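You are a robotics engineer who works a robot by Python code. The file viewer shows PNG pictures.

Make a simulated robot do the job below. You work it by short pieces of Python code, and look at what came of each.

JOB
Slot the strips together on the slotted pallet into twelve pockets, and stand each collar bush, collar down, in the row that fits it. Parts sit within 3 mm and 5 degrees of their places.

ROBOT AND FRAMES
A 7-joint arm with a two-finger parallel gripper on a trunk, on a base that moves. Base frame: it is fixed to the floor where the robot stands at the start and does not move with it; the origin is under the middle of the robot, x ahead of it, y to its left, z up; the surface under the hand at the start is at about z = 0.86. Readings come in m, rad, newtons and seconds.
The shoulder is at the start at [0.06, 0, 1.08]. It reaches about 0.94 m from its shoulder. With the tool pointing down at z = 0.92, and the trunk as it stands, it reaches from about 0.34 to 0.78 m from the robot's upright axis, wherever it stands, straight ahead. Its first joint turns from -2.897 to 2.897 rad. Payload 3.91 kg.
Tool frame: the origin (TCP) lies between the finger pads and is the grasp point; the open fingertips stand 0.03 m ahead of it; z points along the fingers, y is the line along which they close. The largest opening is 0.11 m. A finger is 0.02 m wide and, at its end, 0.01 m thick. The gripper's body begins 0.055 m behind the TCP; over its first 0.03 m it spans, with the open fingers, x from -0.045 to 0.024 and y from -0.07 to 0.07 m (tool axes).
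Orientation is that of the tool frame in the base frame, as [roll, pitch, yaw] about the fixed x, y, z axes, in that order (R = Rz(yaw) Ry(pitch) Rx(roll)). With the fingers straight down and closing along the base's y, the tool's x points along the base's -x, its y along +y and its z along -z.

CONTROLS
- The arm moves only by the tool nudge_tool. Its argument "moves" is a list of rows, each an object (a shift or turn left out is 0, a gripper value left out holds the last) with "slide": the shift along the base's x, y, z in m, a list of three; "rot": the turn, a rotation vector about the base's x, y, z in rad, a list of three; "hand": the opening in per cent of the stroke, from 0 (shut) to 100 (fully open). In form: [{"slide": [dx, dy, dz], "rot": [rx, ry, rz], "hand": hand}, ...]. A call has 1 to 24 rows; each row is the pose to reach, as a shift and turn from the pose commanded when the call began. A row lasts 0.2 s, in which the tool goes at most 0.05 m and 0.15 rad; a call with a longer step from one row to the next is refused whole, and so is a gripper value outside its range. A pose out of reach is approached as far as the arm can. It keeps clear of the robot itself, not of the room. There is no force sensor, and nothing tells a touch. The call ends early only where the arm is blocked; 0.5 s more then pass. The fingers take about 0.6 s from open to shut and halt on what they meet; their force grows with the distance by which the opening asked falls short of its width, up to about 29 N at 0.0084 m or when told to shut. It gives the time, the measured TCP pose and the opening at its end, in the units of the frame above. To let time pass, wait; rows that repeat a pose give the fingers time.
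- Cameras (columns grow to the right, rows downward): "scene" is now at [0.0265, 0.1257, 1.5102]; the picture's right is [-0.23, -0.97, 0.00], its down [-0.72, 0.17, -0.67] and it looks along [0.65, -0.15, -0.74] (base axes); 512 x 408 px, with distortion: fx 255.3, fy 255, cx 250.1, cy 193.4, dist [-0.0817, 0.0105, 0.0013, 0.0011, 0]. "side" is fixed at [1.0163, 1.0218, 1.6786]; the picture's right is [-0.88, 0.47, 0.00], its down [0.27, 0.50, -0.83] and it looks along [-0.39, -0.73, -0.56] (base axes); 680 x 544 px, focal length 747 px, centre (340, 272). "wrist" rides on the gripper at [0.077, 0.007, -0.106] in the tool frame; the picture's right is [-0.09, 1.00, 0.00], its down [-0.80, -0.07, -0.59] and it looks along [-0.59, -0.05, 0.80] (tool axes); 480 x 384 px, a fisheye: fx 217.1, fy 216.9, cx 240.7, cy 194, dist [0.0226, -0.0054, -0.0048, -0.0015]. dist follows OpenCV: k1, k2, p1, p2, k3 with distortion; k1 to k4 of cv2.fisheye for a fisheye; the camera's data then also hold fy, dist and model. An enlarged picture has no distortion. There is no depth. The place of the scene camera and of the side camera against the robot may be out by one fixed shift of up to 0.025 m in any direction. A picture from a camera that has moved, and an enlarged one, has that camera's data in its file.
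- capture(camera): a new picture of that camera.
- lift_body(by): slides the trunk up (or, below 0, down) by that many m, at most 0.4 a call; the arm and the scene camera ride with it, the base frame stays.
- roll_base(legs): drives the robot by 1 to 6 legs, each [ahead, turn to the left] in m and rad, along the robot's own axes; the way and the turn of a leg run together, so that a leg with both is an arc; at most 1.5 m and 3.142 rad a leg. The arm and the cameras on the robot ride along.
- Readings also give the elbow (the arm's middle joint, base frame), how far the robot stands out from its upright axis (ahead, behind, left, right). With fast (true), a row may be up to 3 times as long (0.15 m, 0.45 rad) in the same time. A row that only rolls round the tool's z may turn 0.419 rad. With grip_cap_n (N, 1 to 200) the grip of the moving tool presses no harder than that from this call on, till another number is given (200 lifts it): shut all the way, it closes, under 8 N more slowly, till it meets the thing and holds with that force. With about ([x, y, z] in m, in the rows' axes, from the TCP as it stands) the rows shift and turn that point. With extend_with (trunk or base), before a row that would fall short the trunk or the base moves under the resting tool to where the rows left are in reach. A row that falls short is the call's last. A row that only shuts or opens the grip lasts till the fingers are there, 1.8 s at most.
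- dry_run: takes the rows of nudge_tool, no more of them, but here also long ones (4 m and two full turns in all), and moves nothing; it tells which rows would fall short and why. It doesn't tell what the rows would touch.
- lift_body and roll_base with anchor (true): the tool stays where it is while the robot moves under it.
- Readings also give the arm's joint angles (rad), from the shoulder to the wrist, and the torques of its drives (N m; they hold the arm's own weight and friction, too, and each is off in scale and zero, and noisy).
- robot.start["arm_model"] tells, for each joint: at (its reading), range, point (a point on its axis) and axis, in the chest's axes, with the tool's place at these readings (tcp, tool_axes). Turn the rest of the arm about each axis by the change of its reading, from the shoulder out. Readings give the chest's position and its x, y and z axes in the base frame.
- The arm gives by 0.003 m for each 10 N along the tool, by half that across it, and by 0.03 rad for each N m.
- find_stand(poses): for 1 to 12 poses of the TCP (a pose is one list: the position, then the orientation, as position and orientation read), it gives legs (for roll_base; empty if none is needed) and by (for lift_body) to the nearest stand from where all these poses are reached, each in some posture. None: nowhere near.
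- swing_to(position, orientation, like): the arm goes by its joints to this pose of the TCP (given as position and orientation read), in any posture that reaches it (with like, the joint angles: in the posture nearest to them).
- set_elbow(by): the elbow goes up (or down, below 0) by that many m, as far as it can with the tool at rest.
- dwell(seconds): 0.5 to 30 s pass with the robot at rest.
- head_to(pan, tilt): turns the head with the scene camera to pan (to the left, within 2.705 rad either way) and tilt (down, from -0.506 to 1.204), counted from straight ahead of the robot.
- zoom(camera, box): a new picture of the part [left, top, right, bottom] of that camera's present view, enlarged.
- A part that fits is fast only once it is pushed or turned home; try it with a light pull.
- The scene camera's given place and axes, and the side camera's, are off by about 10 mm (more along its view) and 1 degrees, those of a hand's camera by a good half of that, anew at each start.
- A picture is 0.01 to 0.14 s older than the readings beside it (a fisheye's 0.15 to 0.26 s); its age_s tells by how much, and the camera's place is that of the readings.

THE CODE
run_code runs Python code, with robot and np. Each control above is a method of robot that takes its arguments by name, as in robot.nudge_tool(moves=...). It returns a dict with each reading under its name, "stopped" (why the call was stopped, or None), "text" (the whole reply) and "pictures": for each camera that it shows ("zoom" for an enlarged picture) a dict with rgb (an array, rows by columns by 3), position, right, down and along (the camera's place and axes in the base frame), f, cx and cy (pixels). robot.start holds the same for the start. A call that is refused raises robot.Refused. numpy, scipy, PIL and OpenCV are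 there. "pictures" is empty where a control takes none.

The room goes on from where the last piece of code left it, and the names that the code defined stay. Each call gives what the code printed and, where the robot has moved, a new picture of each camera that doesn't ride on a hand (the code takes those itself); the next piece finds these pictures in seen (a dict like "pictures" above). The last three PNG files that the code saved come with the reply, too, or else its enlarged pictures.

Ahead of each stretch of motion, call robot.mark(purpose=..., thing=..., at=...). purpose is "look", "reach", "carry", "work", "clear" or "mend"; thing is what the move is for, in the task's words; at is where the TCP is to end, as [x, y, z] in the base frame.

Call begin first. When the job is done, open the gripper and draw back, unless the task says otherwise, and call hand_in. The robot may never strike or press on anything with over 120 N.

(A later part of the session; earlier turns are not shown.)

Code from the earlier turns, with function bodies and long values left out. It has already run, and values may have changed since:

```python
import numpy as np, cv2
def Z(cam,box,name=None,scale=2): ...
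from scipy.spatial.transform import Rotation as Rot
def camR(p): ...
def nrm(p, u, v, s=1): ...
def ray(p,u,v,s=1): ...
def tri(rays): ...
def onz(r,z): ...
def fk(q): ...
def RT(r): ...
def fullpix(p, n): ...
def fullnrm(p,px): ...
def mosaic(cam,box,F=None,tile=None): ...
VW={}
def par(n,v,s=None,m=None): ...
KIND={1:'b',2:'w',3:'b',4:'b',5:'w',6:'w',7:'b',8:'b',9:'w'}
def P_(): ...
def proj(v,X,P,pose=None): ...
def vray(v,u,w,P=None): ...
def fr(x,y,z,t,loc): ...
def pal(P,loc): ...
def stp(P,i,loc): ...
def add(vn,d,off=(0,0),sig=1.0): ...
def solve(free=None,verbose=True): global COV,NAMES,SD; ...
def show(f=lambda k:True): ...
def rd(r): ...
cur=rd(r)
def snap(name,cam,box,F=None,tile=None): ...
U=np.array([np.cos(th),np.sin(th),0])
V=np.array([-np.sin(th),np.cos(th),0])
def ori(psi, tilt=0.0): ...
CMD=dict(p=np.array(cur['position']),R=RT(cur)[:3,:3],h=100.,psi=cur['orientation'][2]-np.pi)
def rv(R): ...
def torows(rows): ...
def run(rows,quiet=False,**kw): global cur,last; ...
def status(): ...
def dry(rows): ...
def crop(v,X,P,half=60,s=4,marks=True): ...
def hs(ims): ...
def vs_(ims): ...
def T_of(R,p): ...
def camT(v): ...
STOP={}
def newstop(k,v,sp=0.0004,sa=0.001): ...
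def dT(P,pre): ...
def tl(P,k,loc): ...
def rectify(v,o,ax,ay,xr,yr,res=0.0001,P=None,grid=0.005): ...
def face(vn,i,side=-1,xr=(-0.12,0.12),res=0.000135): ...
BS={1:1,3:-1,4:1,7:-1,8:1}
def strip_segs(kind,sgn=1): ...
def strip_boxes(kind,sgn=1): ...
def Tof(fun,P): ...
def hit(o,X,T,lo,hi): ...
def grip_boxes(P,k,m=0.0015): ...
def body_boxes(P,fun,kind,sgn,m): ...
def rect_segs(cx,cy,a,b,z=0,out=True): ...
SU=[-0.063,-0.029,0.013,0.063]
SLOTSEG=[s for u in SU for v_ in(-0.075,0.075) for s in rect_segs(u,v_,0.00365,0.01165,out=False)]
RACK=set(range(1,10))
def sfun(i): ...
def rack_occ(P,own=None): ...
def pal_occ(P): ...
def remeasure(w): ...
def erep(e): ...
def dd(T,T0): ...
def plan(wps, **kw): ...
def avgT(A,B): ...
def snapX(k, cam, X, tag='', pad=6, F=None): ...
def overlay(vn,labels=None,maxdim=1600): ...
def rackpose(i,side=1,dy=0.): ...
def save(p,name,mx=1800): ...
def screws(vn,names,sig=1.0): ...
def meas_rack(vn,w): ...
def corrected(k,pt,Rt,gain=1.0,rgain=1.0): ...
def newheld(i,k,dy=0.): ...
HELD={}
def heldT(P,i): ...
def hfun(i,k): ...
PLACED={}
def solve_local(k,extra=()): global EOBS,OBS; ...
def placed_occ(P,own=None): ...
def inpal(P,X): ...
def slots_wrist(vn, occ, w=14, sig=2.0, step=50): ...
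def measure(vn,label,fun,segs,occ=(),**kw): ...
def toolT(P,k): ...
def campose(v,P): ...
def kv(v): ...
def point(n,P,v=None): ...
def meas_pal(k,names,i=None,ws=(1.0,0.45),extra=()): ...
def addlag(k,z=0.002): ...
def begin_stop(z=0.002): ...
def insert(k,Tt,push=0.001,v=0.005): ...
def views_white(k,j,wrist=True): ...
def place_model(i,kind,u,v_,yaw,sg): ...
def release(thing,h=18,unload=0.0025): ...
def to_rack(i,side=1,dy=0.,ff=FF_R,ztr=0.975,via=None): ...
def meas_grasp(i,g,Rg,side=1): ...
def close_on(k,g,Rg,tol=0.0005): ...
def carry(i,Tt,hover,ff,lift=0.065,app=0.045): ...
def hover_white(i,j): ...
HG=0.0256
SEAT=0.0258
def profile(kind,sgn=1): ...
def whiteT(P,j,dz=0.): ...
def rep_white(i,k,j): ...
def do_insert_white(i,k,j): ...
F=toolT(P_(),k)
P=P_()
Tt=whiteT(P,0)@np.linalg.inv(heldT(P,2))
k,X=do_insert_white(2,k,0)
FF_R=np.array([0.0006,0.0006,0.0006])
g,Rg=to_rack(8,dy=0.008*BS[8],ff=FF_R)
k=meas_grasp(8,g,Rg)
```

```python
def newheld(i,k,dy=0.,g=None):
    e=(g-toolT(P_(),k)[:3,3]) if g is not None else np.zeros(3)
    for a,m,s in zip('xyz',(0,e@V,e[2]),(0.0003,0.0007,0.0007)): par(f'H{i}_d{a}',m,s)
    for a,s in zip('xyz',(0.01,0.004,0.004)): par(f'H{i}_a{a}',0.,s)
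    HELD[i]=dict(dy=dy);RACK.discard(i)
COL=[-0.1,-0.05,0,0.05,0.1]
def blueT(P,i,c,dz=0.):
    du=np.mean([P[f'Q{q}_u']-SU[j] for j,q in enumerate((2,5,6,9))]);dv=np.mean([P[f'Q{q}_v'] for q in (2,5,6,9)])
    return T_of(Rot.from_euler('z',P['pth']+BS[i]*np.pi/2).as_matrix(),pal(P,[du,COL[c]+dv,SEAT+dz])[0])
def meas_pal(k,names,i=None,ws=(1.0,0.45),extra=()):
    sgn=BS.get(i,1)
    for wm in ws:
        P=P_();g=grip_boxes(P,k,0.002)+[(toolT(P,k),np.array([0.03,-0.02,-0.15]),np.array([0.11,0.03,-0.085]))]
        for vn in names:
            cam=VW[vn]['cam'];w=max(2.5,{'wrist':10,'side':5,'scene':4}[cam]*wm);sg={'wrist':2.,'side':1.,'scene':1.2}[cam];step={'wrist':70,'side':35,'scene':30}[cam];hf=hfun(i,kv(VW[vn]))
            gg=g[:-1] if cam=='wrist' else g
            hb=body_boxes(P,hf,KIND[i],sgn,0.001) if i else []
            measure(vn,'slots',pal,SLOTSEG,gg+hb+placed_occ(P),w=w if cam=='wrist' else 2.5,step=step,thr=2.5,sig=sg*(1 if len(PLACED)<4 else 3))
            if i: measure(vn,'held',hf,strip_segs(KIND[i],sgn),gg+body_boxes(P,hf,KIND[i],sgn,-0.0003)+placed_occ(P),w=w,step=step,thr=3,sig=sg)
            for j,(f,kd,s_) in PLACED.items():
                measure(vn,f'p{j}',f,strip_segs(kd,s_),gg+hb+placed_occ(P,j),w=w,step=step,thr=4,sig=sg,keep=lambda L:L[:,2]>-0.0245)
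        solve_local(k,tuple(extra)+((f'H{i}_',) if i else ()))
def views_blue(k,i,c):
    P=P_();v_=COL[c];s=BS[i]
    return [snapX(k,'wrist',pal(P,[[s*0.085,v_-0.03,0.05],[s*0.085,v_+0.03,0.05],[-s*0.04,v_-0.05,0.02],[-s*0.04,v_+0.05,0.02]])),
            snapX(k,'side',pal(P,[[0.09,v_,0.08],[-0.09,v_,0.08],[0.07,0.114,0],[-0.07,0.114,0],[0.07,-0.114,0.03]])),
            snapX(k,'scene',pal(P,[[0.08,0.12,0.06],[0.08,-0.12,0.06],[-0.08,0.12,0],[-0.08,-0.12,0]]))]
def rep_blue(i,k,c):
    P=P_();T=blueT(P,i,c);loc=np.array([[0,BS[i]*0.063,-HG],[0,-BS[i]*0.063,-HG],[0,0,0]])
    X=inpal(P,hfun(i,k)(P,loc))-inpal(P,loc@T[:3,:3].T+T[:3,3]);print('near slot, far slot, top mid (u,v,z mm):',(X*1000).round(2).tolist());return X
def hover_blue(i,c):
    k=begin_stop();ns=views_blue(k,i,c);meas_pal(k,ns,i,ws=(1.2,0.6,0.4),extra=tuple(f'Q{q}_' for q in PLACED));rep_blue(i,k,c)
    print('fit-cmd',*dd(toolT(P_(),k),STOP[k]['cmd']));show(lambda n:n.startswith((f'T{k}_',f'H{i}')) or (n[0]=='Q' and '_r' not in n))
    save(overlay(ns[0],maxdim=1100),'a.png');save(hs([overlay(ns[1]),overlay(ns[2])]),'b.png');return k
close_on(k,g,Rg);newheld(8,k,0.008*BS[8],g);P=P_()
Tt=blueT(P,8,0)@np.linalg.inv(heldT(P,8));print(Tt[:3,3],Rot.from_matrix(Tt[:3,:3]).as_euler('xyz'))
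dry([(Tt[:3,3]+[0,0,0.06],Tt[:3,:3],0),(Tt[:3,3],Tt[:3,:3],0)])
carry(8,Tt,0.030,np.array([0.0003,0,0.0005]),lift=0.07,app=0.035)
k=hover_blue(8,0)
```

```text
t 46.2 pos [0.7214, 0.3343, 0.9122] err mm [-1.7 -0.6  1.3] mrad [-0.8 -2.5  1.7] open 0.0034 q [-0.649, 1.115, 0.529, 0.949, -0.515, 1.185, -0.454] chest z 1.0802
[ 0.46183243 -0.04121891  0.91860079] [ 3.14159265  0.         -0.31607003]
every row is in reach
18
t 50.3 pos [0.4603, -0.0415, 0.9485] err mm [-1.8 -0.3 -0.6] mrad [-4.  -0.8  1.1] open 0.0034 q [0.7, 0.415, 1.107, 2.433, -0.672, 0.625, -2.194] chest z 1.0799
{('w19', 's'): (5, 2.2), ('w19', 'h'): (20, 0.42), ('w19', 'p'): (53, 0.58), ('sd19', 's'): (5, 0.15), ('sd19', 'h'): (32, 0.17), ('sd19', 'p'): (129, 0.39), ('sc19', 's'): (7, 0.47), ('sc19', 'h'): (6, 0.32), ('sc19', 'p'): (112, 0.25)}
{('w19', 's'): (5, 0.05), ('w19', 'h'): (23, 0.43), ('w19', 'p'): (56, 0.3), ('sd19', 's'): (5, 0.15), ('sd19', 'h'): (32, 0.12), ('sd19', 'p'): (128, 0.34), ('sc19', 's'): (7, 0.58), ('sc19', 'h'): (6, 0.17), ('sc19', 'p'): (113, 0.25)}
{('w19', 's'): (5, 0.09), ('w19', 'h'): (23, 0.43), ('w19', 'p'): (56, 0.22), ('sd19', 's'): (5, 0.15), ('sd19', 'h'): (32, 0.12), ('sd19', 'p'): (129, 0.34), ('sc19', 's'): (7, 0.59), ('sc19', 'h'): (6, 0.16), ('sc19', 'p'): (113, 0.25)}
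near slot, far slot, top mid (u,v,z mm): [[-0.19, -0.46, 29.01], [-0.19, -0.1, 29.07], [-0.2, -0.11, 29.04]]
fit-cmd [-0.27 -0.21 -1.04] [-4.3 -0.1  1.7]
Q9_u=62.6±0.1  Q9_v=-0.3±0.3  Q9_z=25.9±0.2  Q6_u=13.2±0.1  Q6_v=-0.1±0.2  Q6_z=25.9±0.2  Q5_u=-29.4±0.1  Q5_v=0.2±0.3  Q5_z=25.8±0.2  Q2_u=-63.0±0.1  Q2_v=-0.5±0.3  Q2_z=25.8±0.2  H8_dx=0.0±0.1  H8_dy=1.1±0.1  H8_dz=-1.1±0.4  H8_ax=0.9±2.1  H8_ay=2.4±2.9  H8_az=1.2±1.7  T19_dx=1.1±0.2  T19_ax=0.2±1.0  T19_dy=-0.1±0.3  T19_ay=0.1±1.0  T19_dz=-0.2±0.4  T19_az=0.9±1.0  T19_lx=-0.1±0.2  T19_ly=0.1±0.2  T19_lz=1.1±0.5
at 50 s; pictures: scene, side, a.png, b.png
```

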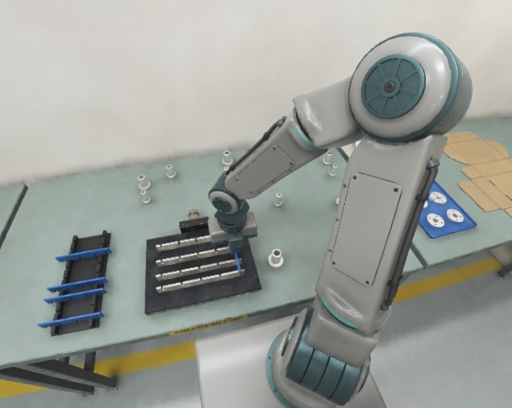

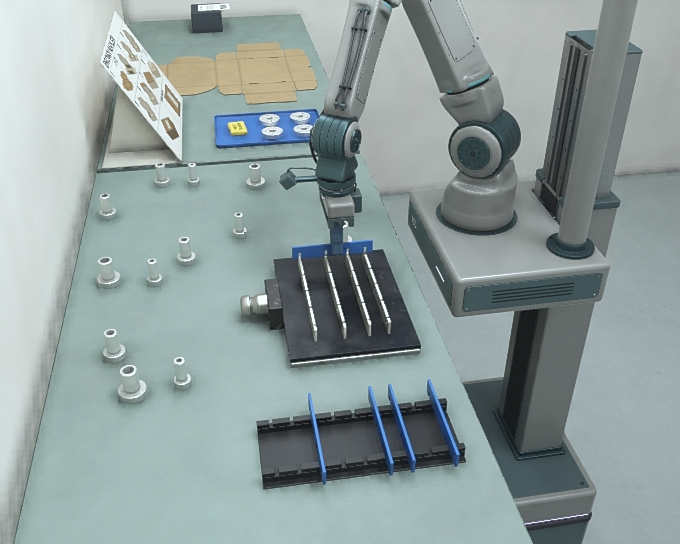

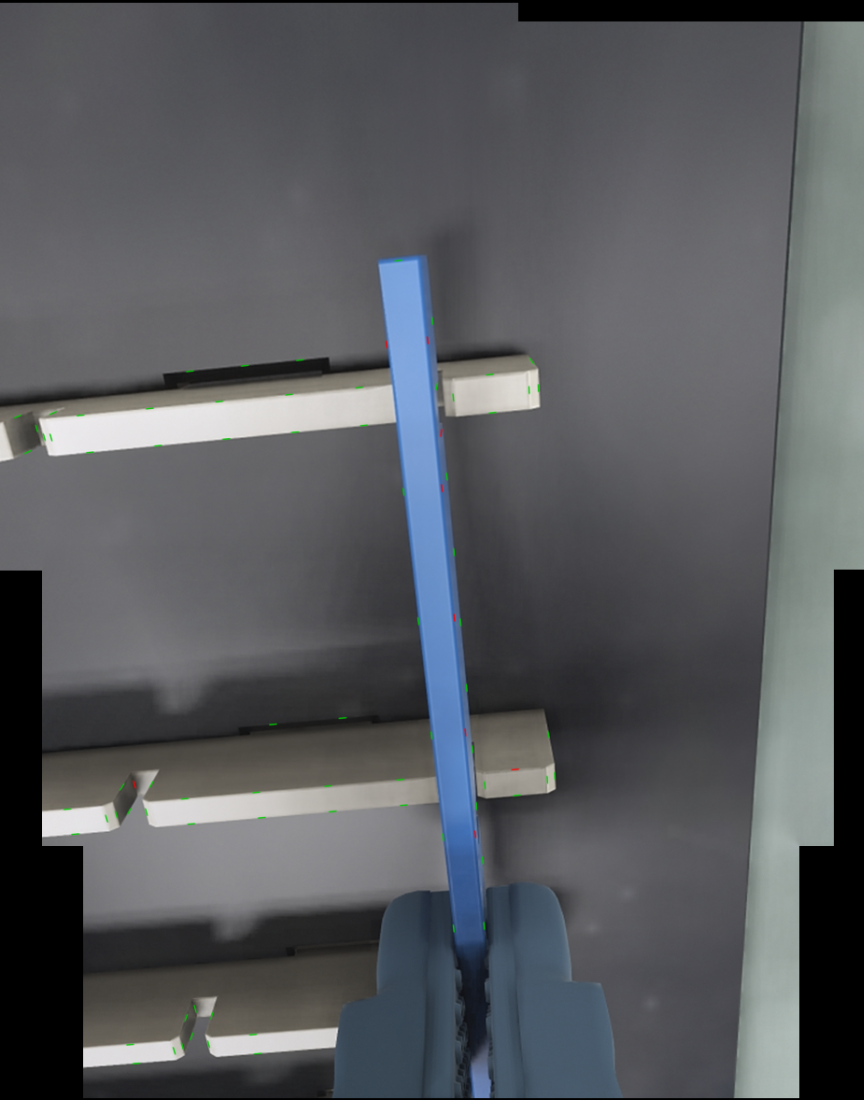

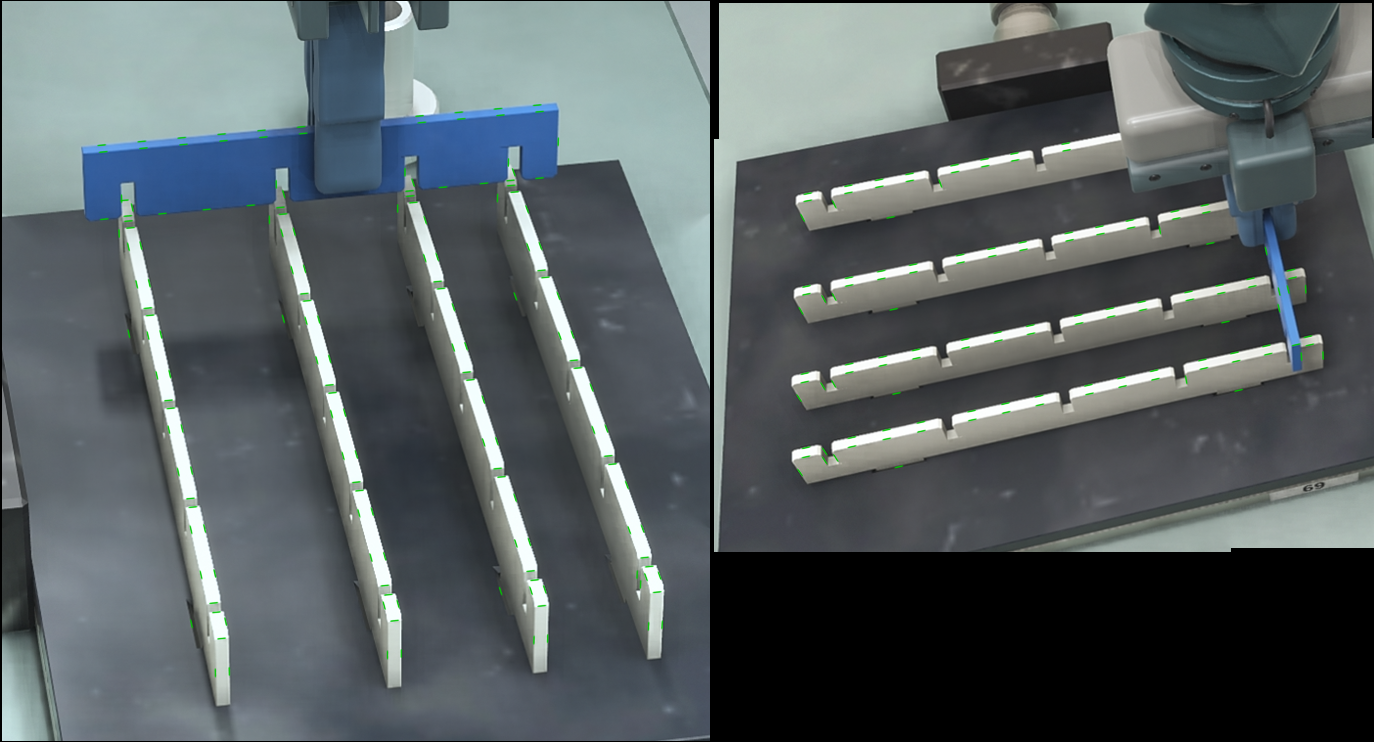

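```python
def do_insert_blue(i,k,c):
    P=P_();Tt=blueT(P,i,c)@np.linalg.inv(heldT(P,i));robot.mark(purpose='work',thing='blue strip',at=Tt[:3,3].tolist())
    insert(k,Tt,push=0.0025,v=0.007);print(cur['joint torques'])
    k=begin_stop(0.0005);print('read-target',*dd(STOP[k]['Tc'],Tt));ns=views_blue(k,i,c);meas_pal(k,ns,i);X=rep_blue(i,k,c);show(lambda n:n.startswith((f'T{k}_l',f'H{i}')))
    save(hs([overlay(ns[1]),overlay(ns[2])]),'c.png');return k,X
k,X=do_insert_blue(8,k,0)
```

```text
rows z [np.float64(-0.7), np.float64(-6.7), np.float64(-12.9), np.float64(-19.7), np.float64(-25.8), np.float64(-30.0), np.float64(-31.5)] xy corr [ 0.21 -0.01]
t 51.8 pos [0.4617, -0.0407, 0.919] err mm [-0.6  0.5  1.4] mrad [-0.3 -1.3  6.1] open 0.0034 q [0.581, 0.476, 0.97, 2.447, -0.798, 0.553, -2.086] chest z 1.0801
[-0.64, -8.92, 2.22, -2.47, -0.06, -0.39, 0.07]
read-target [-0.47  1.02  0.15] [ 1.9 -1.1  3.1]
{('w20', 's'): (6, 1.76), ('w20', 'h'): (19, 0.3), ('w20', 'p'): (53, 0.89), ('sd20', 's'): (6, 0.05), ('sd20', 'h'): (27, 0.27), ('sd20', 'p'): (118, 0.44), ('sc20', 's'): (7, 0.73), ('sc20', 'h'): (5, 0.26), ('sc20', 'p'): (108, 0.28)}
{('w20', 's'): (6, 1.77), ('w20', 'h'): (19, 0.29), ('w20', 'p'): (56, 0.78), ('sd20', 's'): (6, 0.05), ('sd20', 'h'): (27, 0.28), ('sd20', 'p'): (118, 0.44), ('sc20', 's'): (7, 0.72), ('sc20', 'h'): (5, 0.33), ('sc20', 'p'): (108, 0.28)}
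near slot, far slot, top mid (u,v,z mm): [[-0.18, 0.45, 0.09], [-0.18, 0.9, 0.3], [-0.22, 0.56, 0.19]]
H8_dx=0.0±0.1  H8_dy=0.8±0.1  H8_dz=-0.9±0.4  H8_ax=-1.2±2.2  H8_ay=0.5±2.9  H8_az=1.2±1.8  T20_lx=0.1±0.2  T20_ly=0.0±0.2  T20_lz=0.3±0.4
at 52 s; pictures: scene, side, c.png
```

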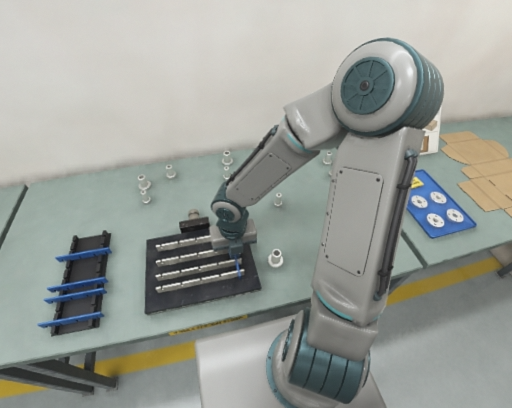

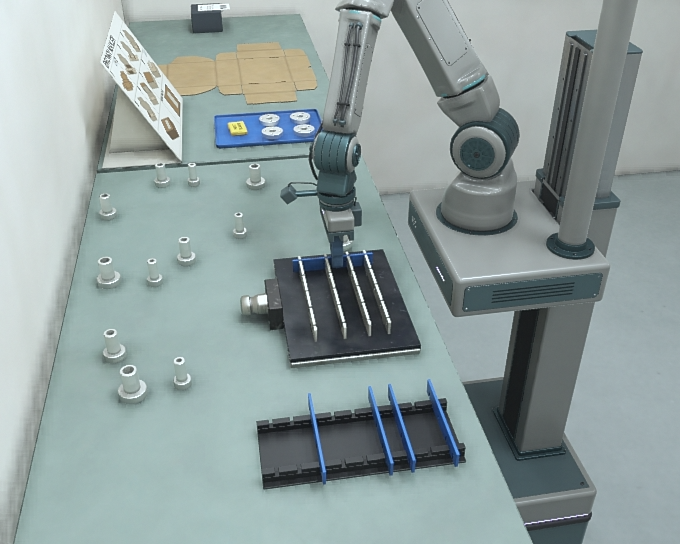

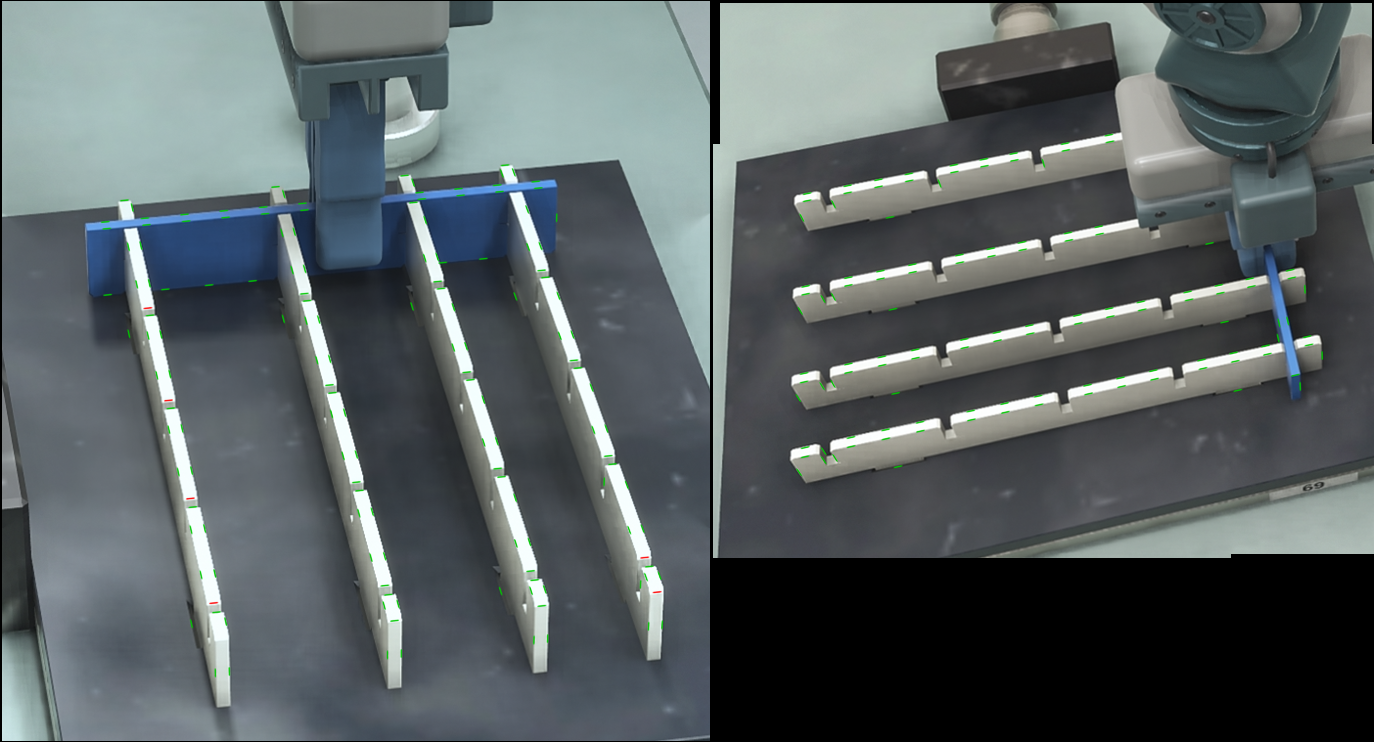

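```python
def next_blue(prev,pc,i,c,ff=np.array([0.0003,0,0.0005])):
    global g,Rg,Tt
    release('blue strip',unload=0);place_model(prev,'b',0,COL[pc],BS[prev]*np.pi/2,BS[prev])
    g,Rg=to_rack(i,dy=0.008*BS[i],ff=FF_R);k=meas_grasp(i,g,Rg)
    F=toolT(P_(),k);assert np.abs(F[:3,3]-g).max()<0.003
    close_on(k,g,Rg);newheld(i,k,0.008*BS[i],g);P=P_()
    Tt=blueT(P,i,c)@np.linalg.inv(heldT(P,i))
    dry([(Tt[:3,3]+[0,0,0.06],Tt[:3,:3],0),(Tt[:3,3],Tt[:3,:3],0)])
    carry(i,Tt,0.030,ff,lift=0.07,app=0.035)
    return hover_blue(i,c)
FF_R=np.array([0.001,0.0008,0.0002])
k=next_blue(8,0,7,1)
```

```text
t 52.4 pos [0.4603, -0.0417, 0.9176] err mm [-2.  -0.5  0. ] mrad [-0.3 -1.3  6.1] open 0.0203 q [0.572, 0.48, 0.962, 2.449, -0.806, 0.548, -2.079] chest z 1.0807
19
t 56.6 pos [0.6867, 0.3306, 0.9118] err mm [-1.7  0.9  1.3] mrad [-4.3 -0.3  2.7] open 0.0203 q [-0.641, 1.018, 0.501, 1.154, -0.483, 1.082, -0.403] chest z 1.0808
{('w21', 'k'): (22, 0.58)}
{('w21', 'k'): (23, 0.4)}
grasp err u,v,z [-0.24  0.9   0.84] rot [-2.3  0.5  2. ] fit-cmd [-0.94  0.13  0.64] lag 1.7
t 57.2 pos [0.6869, 0.3308, 0.9116] err mm [-1.5  1.1  1.1] mrad [-2.4 -0.9  2.7] open 0.0033 q [-0.641, 1.018, 0.501, 1.154, -0.483, 1.082, -0.403] chest z 1.0808
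every row is in reach
18
t 61.3 pos [0.478, 0.0066, 0.9494] err mm [0.2 0.4 0.1] mrad [-0.1 -2.1  3.5] open 0.0033 q [-0.232, 0.248, 0.206, 2.377, -0.103, 0.522, 0.525] chest z 1.0812
{('w22', 's'): (5, 2.41), ('w22', 'h'): (17, 0.11), ('w22', 'p'): (66, 0.4), ('sd22', 's'): (6, 0.05), ('sd22', 'h'): (24, 0.21), ('sd22', 'p'): (109, 0.33), ('sc22', 's'): (5, 0.76), ('sc22', 'h'): (3, 0.19), ('sc22', 'p'): (99, 0.25)}
{('w22', 's'): (5, 1.93), ('w22', 'h'): (18, 0.16), ('w22', 'p'): (72, 0.26), ('sd22', 's'): (6, 0.05), ('sd22', 'h'): (32, 0.28), ('sd22', 'p'): (116, 0.3), ('sc22', 's'): (5, 0.75), ('sc22', 'h'): (3, 0.31), ('sc22', 'p'): (99, 0.25)}
{('w22', 's'): (5, 1.6), ('w22', 'h'): (18, 0.27), ('w22', 'p'): (77, 0.27), ('sd22', 's'): (6, 0.05), ('sd22', 'h'): (32, 0.28), ('sd22', 'p'): (117, 0.31), ('sc22', 's'): (5, 0.77), ('sc22', 'h'): (5, 0.32), ('sc22', 'p'): (98, 0.25)}
near slot, far slot, top mid (u,v,z mm): [[0.16, 0.04, 30.3], [0.16, 0.51, 30.63], [0.09, 0.21, 30.46]]
fit-cmd [-0.19  0.38  0.49] [-0.5 -3.2  2.7]
Q9_u=62.6±0.1  Q9_v=0.1±0.3  Q9_z=25.8±0.2  Q6_u=12.9±0.1  Q6_v=-0.1±0.2  Q6_z=25.7±0.2  Q5_u=-29.4±0.1  Q5_v=-0.1±0.2  Q5_z=25.7±0.2  Q2_u=-63.1±0.1  Q2_v=-0.1±0.2  Q2_z=25.7±0.2  Q8_u=-0.3±0.4  Q8_v=-99.7±0.3  Q8_z=25.9±0.2  H7_dx=0.1±0.1  H7_dy=-0.9±0.1  H7_dz=-1.4±0.4  H7_ax=-0.6±2.4  H7_ay=2.1±3.1  H7_az=1.1±2.4  T22_dx=0.1±0.2  T22_ax=0.0±1.0  T22_dy=0.3±0.2  T22_ay=-0.1±1.0  T22_dz=-0.2±0.4  T22_az=0.3±0.8  T22_lx=0.1±0.2  T22_ly=0.0±0.2  T22_lz=0.2±0.5
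at 61 s; pictures: scene, side, a.png, b.png
```

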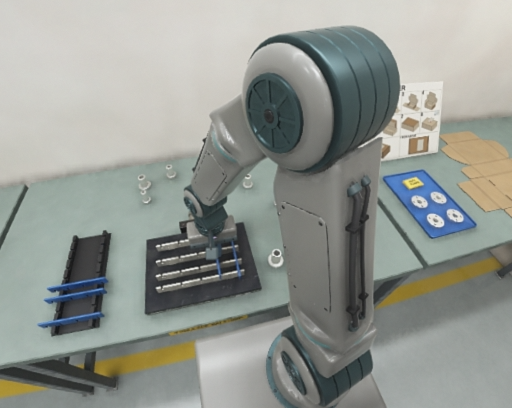

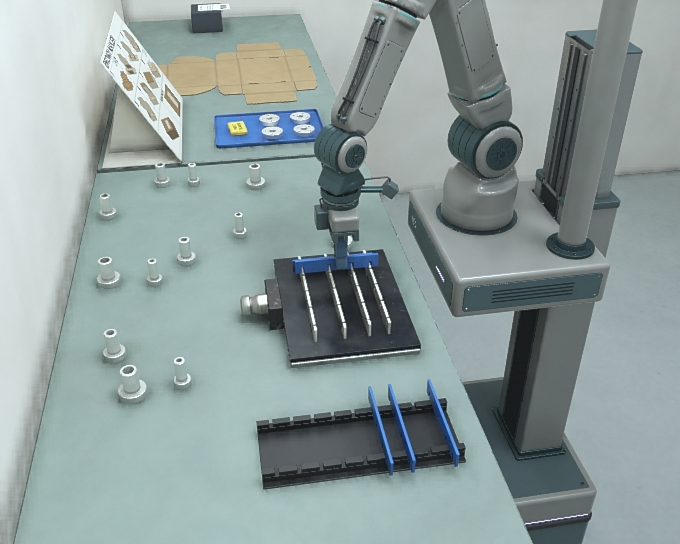

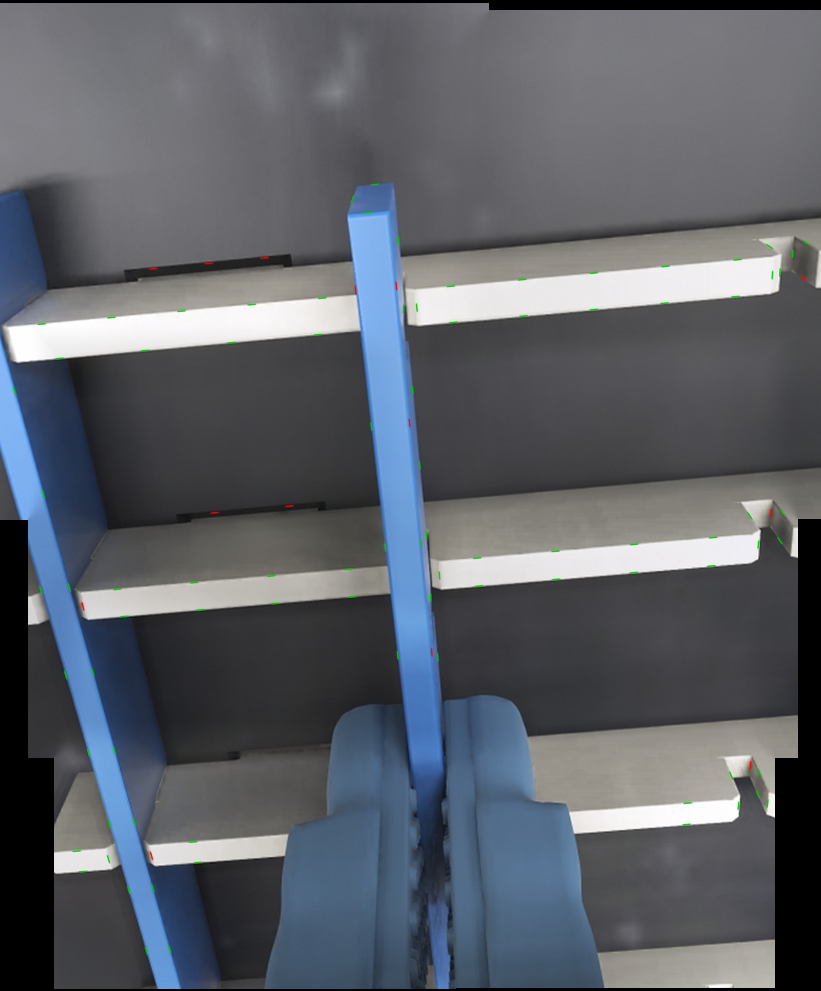

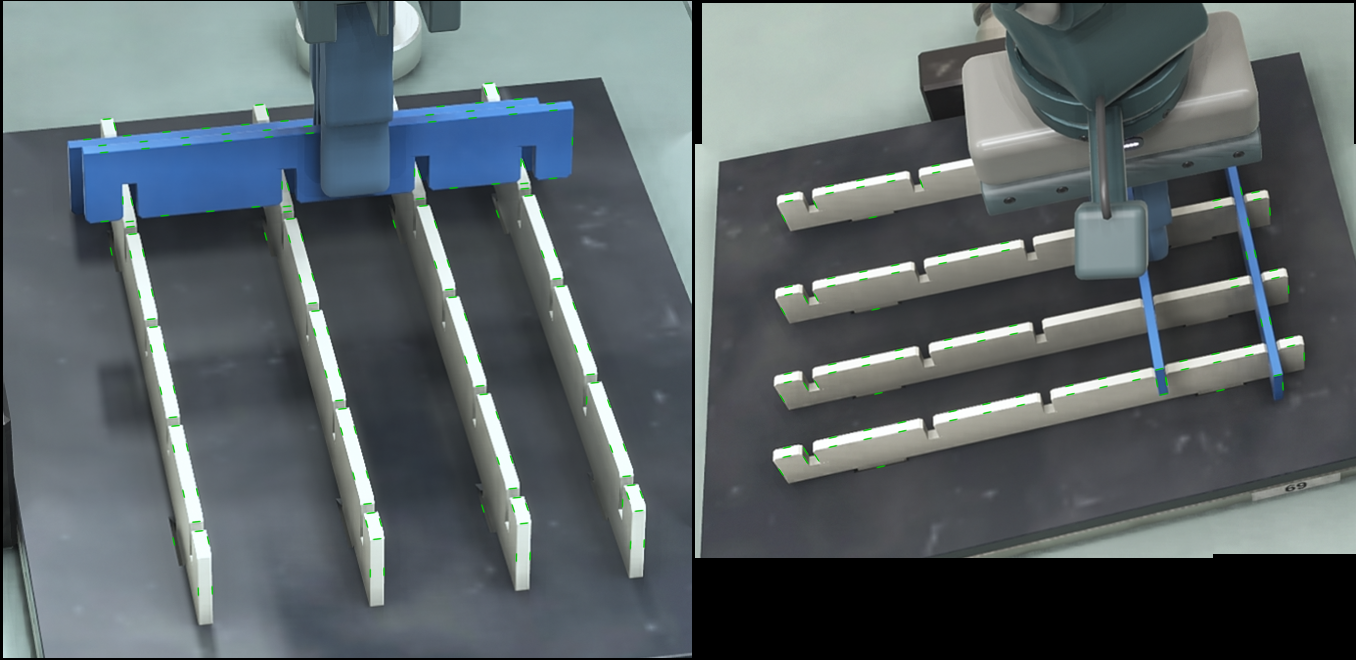

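```python
k,X=do_insert_blue(7,k,1)
assert np.abs(X[:,2]).max()<0.0008 and np.abs(X[:,:2]).max()<0.0013
FF_R=np.array([0.0007,0.0005,0.0002])
k=next_blue(7,1,4,2)
```

```text
rows z [np.float64(-0.7), np.float64(-7.0), np.float64(-13.5), np.float64(-20.6), np.float64(-27.0), np.float64(-31.4), np.float64(-32.9)] xy corr [-0.1  -0.12]
t 62.8 pos [0.4777, 0.0049, 0.919] err mm [ 0.  -1.1  2.6] mrad [ 3.  -5.   6.1] open 0.0033 q [-0.255, 0.332, 0.182, 2.393, -0.14, 0.422, 0.559] chest z 1.0799
[0.75, -8.75, 0.2, -2.26, -0.06, 0.22, -0.05]
read-target [-0.16 -0.78 -0.41] [ 4.  -3.5  3.3]
{('w23', 's'): (6, 2.67), ('w23', 'h'): (15, 0.12), ('w23', 'p'): (72, 0.94), ('sd23', 's'): (2, 0.11), ('sd23', 'h'): (24, 0.32), ('sd23', 'p'): (131, 0.39), ('sc23', 's'): (5, 0.52), ('sc23', 'h'): (4, 0.53), ('sc23', 'p'): (86, 0.28)}
{('w23', 's'): (7, 2.72), ('w23', 'h'): (14, 0.14), ('w23', 'p'): (75, 0.59), ('sd23', 's'): (2, 0.11), ('sd23', 'h'): (25, 0.33), ('sd23', 'p'): (131, 0.39), ('sc23', 's'): (5, 0.52), ('sc23', 'h'): (3, 0.31), ('sc23', 'p'): (84, 0.29)}
near slot, far slot, top mid (u,v,z mm): [[0.08, -0.17, 0.09], [0.08, 0.2, 0.15], [0.07, -0.05, 0.12]]
H7_dx=0.0±0.1  H7_dy=-0.9±0.1  H7_dz=-0.8±0.4  H7_ax=-2.9±2.5  H7_ay=-0.1±3.2  H7_az=0.1±2.5  T23_lx=0.1±0.2  T23_ly=0.2±0.2  T23_lz=-0.1±0.4
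t 63.6 pos [0.4767, 0.0053, 0.9155] err mm [-1.  -0.7 -0.9] mrad [-4.8  0.7  4.1] open 0.0204 q [-0.269, 0.339, 0.171, 2.395, -0.152, 0.421, 0.574] chest z 1.0796
19
t 67.8 pos [0.6046, 0.3734, 0.9101] err mm [-0.3 -0.2 -0.4] mrad [-2.   3.4 -2.3] open 0.0204 q [-0.714, 0.929, 0.534, 1.363, -0.508, 0.99, -0.208] chest z 1.0801
{('w24', 'k'): (39, 1.56)}
{('w24', 'k'): (39, 0.49)}
grasp err u,v,z [0.99 0.34 0.42] rot [-1.3  3.6 -3.9] fit-cmd [ 0.35 -0.48  0.22] lag 2.4
t 68.5 pos [0.6031, 0.3727, 0.9107] err mm [-0.8 -1.2  0.2] mrad [-3.3  5.9  4.6] open 0.0034 q [-0.714, 0.929, 0.536, 1.365, -0.51, 0.991, -0.213] chest z 1.08
every row is in reach
18
t 72.5 pos [0.4892, 0.0535, 0.9491] err mm [-2.9 -0.7  0.2] mrad [ 4.4 -1.4  0.1] open 0.0034 q [0.367, 0.508, 1.072, 2.316, -0.723, 0.698, -1.894] chest z 1.0802
{('w25', 's'): (1, 0.53), ('w25', 'h'): (19, 0.29), ('w25', 'p'): (86, 0.28), ('sd25', 's'): (3, 0.05), ('sd25', 'h'): (34, 0.58), ('sd25', 'p'): (114, 0.32), ('sc25', 's'): (7, 0.62), ('sc25', 'h'): (13, 0.3), ('sc25', 'p'): (119, 0.23)}
{('w25', 's'): (1, 0.47), ('w25', 'h'): (19, 0.24), ('w25', 'p'): (87, 0.29), ('sd25', 's'): (3, 0.05), ('sd25', 'h'): (34, 0.58), ('sd25', 'p'): (113, 0.3), ('sc25', 's'): (7, 0.48), ('sc25', 'h'): (13, 0.29), ('sc25', 'p'): (119, 0.23)}
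{('w25', 's'): (1, 0.45), ('w25', 'h'): (19, 0.22), ('w25', 'p'): (89, 0.28), ('sd25', 's'): (3, 0.05), ('sd25', 'h'): (33, 0.56), ('sd25', 'p'): (114, 0.3), ('sc25', 's'): (7, 0.5), ('sc25', 'h'): (13, 0.29), ('sc25', 'p'): (125, 0.24)}
near slot, far slot, top mid (u,v,z mm): [[-1.96, -0.91, 30.79], [-1.96, -1.13, 29.79], [-1.76, -1.12, 30.29]]
fit-cmd [-2.   -0.79 -0.27] [ 3.  -1.  -1.8]
Q9_u=62.8±0.1  Q9_v=0.1±0.2  Q9_z=25.9±0.2  Q6_u=13.0±0.1  Q6_v=-0.2±0.2  Q6_z=25.8±0.2  Q5_u=-29.2±0.1  Q5_v=-0.3±0.2  Q5_z=25.7±0.2  Q2_u=-63.1±0.1  Q2_v=-0.4±0.3  Q2_z=25.7±0.2  Q8_u=-0.3±0.3  Q8_v=-100.1±0.3  Q8_z=25.9±0.2  Q7_u=-0.2±0.2  Q7_v=-50.0±0.2  Q7_z=26.1±0.2  H4_dx=0.0±0.1  H4_dy=-0.1±0.1  H4_dz=-0.4±0.4  H4_ax=7.9±2.1  H4_ay=-0.6±2.8  H4_az=-0.0±1.7  T25_dx=0.6±0.2  T25_ax=0.0±1.0  T25_dy=0.1±0.2  T25_ay=0.2±1.0  T25_dz=-0.0±0.3  T25_az=-0.2±0.7  T25_lx=-0.1±0.2  T25_ly=-0.2±0.2  T25_lz=1.9±0.4
at 73 s; pictures: scene, side, c.png, a.png, b.png
```

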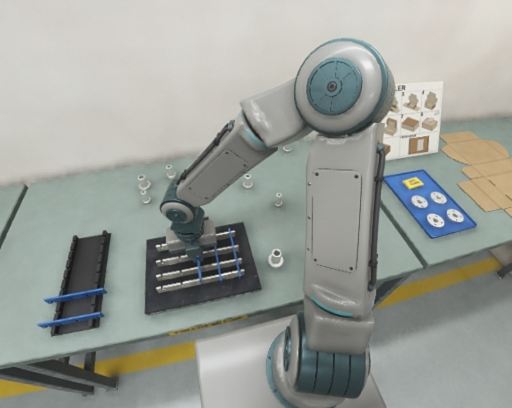

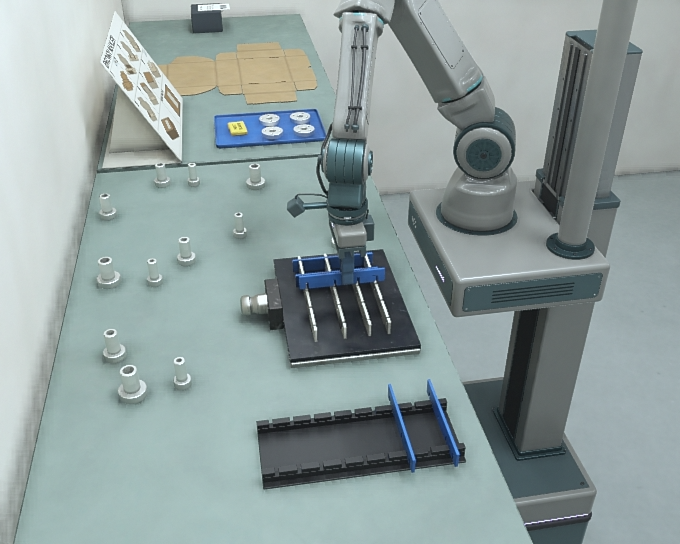

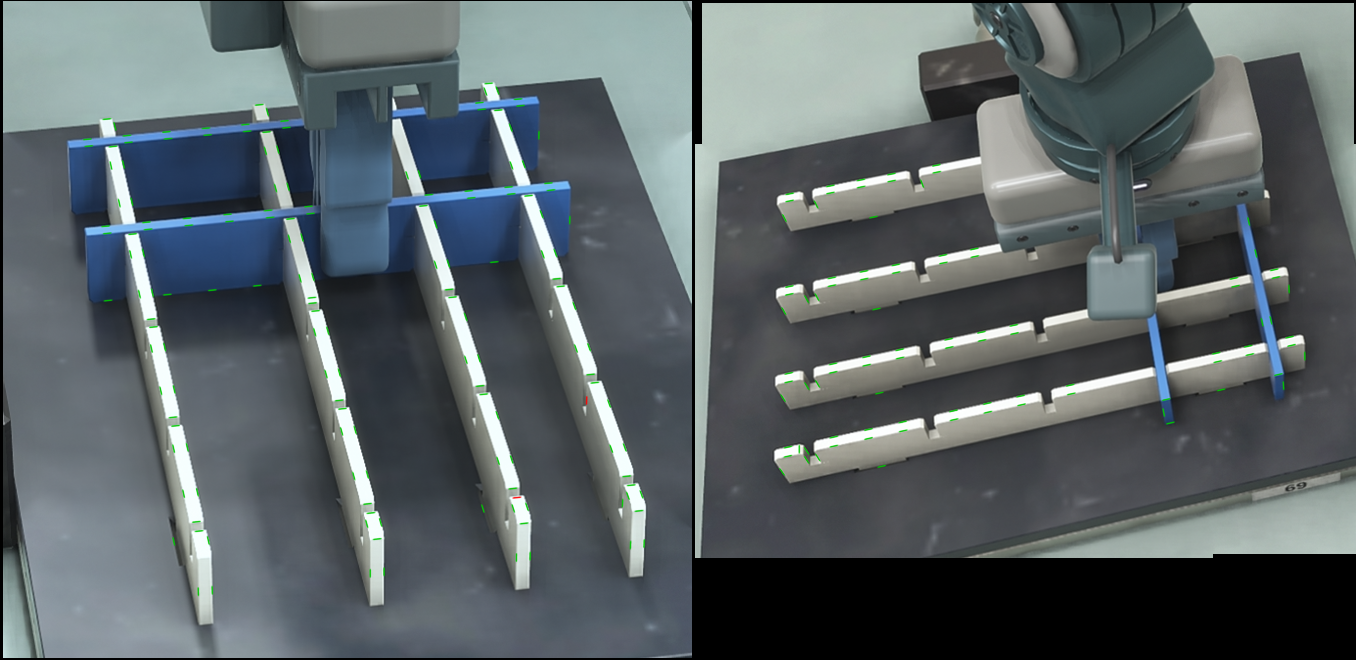

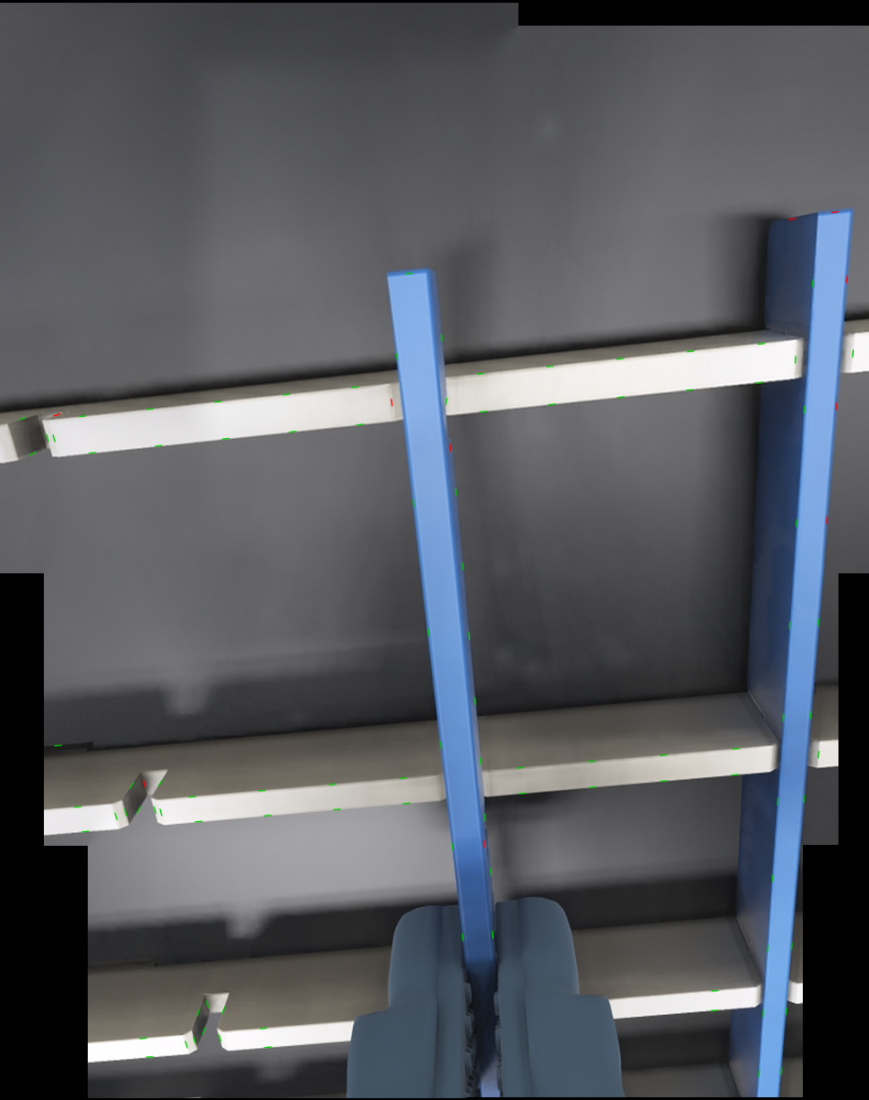

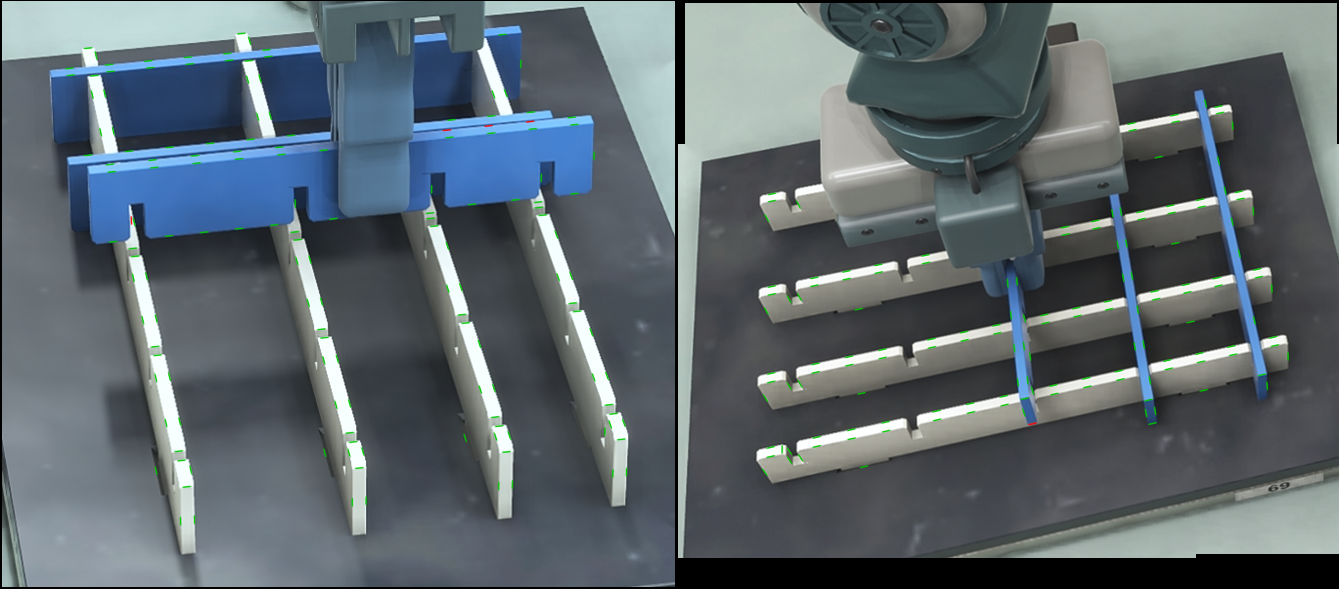

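```python
def half_blue(i,k,c,dz=0.0175,gain=0.8):
    P=P_();Tt=blueT(P,i,c,dz)@np.linalg.inv(heldT(P,i));p_,R_=corrected(k,Tt[:3,3],Tt[:3,:3],rgain=0.7);p0=CMD['p']
    xy=p0[:2]+gain*(p_-p0)[:2];run([(np.r_[xy,p0[2]+a*(p_[2]-p0[2])],R_,0.) for a in (0.1,0.5,0.87,1)])
    return hover_blue(i,c)
k=half_blue(4,k,2)
```

```text
t 73.7 pos [0.4935, 0.0526, 0.9361] err mm [-0.1 -2.1  0.1] mrad [ 1.5 -2.   2.8] open 0.0034 q [0.314, 0.534, 1.016, 2.316, -0.778, 0.674, -1.854] chest z 1.0802
{('w26', 's'): (2, 1.47), ('w26', 'h'): (21, 0.38), ('w26', 'p'): (66, 0.19), ('sd26', 's'): (3, 0.06), ('sd26', 'h'): (30, 0.35), ('sd26', 'p'): (136, 0.28), ('sc26', 's'): (7, 0.45), ('sc26', 'h'): (11, 0.2), ('sc26', 'p'): (114, 0.22)}
{('w26', 's'): (2, 1.31), ('w26', 'h'): (22, 0.56), ('w26', 'p'): (80, 0.25), ('sd26', 's'): (3, 0.06), ('sd26', 'h'): (34, 0.31), ('sd26', 'p'): (129, 0.28), ('sc26', 's'): (7, 0.43), ('sc26', 'h'): (13, 0.2), ('sc26', 'p'): (111, 0.23)}
{('w26', 's'): (2, 1.33), ('w26', 'h'): (22, 0.56), ('w26', 'p'): (79, 0.23), ('sd26', 's'): (3, 0.06), ('sd26', 'h'): (34, 0.31), ('sd26', 'p'): (128, 0.28), ('sc26', 's'): (7, 0.43), ('sc26', 'h'): (13, 0.2), ('sc26', 'p'): (111, 0.23)}
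near slot, far slot, top mid (u,v,z mm): [[1.67, 0.01, 16.94], [1.67, 0.41, 17.32], [1.6, 0.28, 17.13]]
fit-cmd [-0.22 -0.85 -0.08] [ 1.4 -2.   2.1]
Q9_u=62.8±0.1  Q9_v=0.1±0.2  Q9_z=25.9±0.2  Q6_u=13.0±0.1  Q6_v=-0.1±0.2  Q6_z=25.7±0.2  Q5_u=-29.2±0.1  Q5_v=-0.1±0.2  Q5_z=25.7±0.2  Q2_u=-63.1±0.1  Q2_v=-0.3±0.3  Q2_z=25.7±0.2  Q8_u=-0.3±0.3  Q8_v=-100.0±0.3  Q8_z=25.8±0.3  Q7_u=-0.1±0.2  Q7_v=-50.1±0.2  Q7_z=26.0±0.2  H4_dx=0.1±0.1  H4_dy=-0.3±0.1  H4_dz=-0.9±0.4  H4_ax=4.0±2.1  H4_ay=1.9±2.8  H4_az=-0.2±1.7  T26_dx=-0.3±0.2  T26_ax=0.2±1.0  T26_dy=0.7±0.2  T26_ay=0.2±1.0  T26_dz=-0.2±0.4  T26_az=-0.1±0.7  T26_lx=-0.3±0.2  T26_ly=0.0±0.2  T26_lz=-0.1±0.4
at 74 s; pictures: scene, side, a.png, b.png
```

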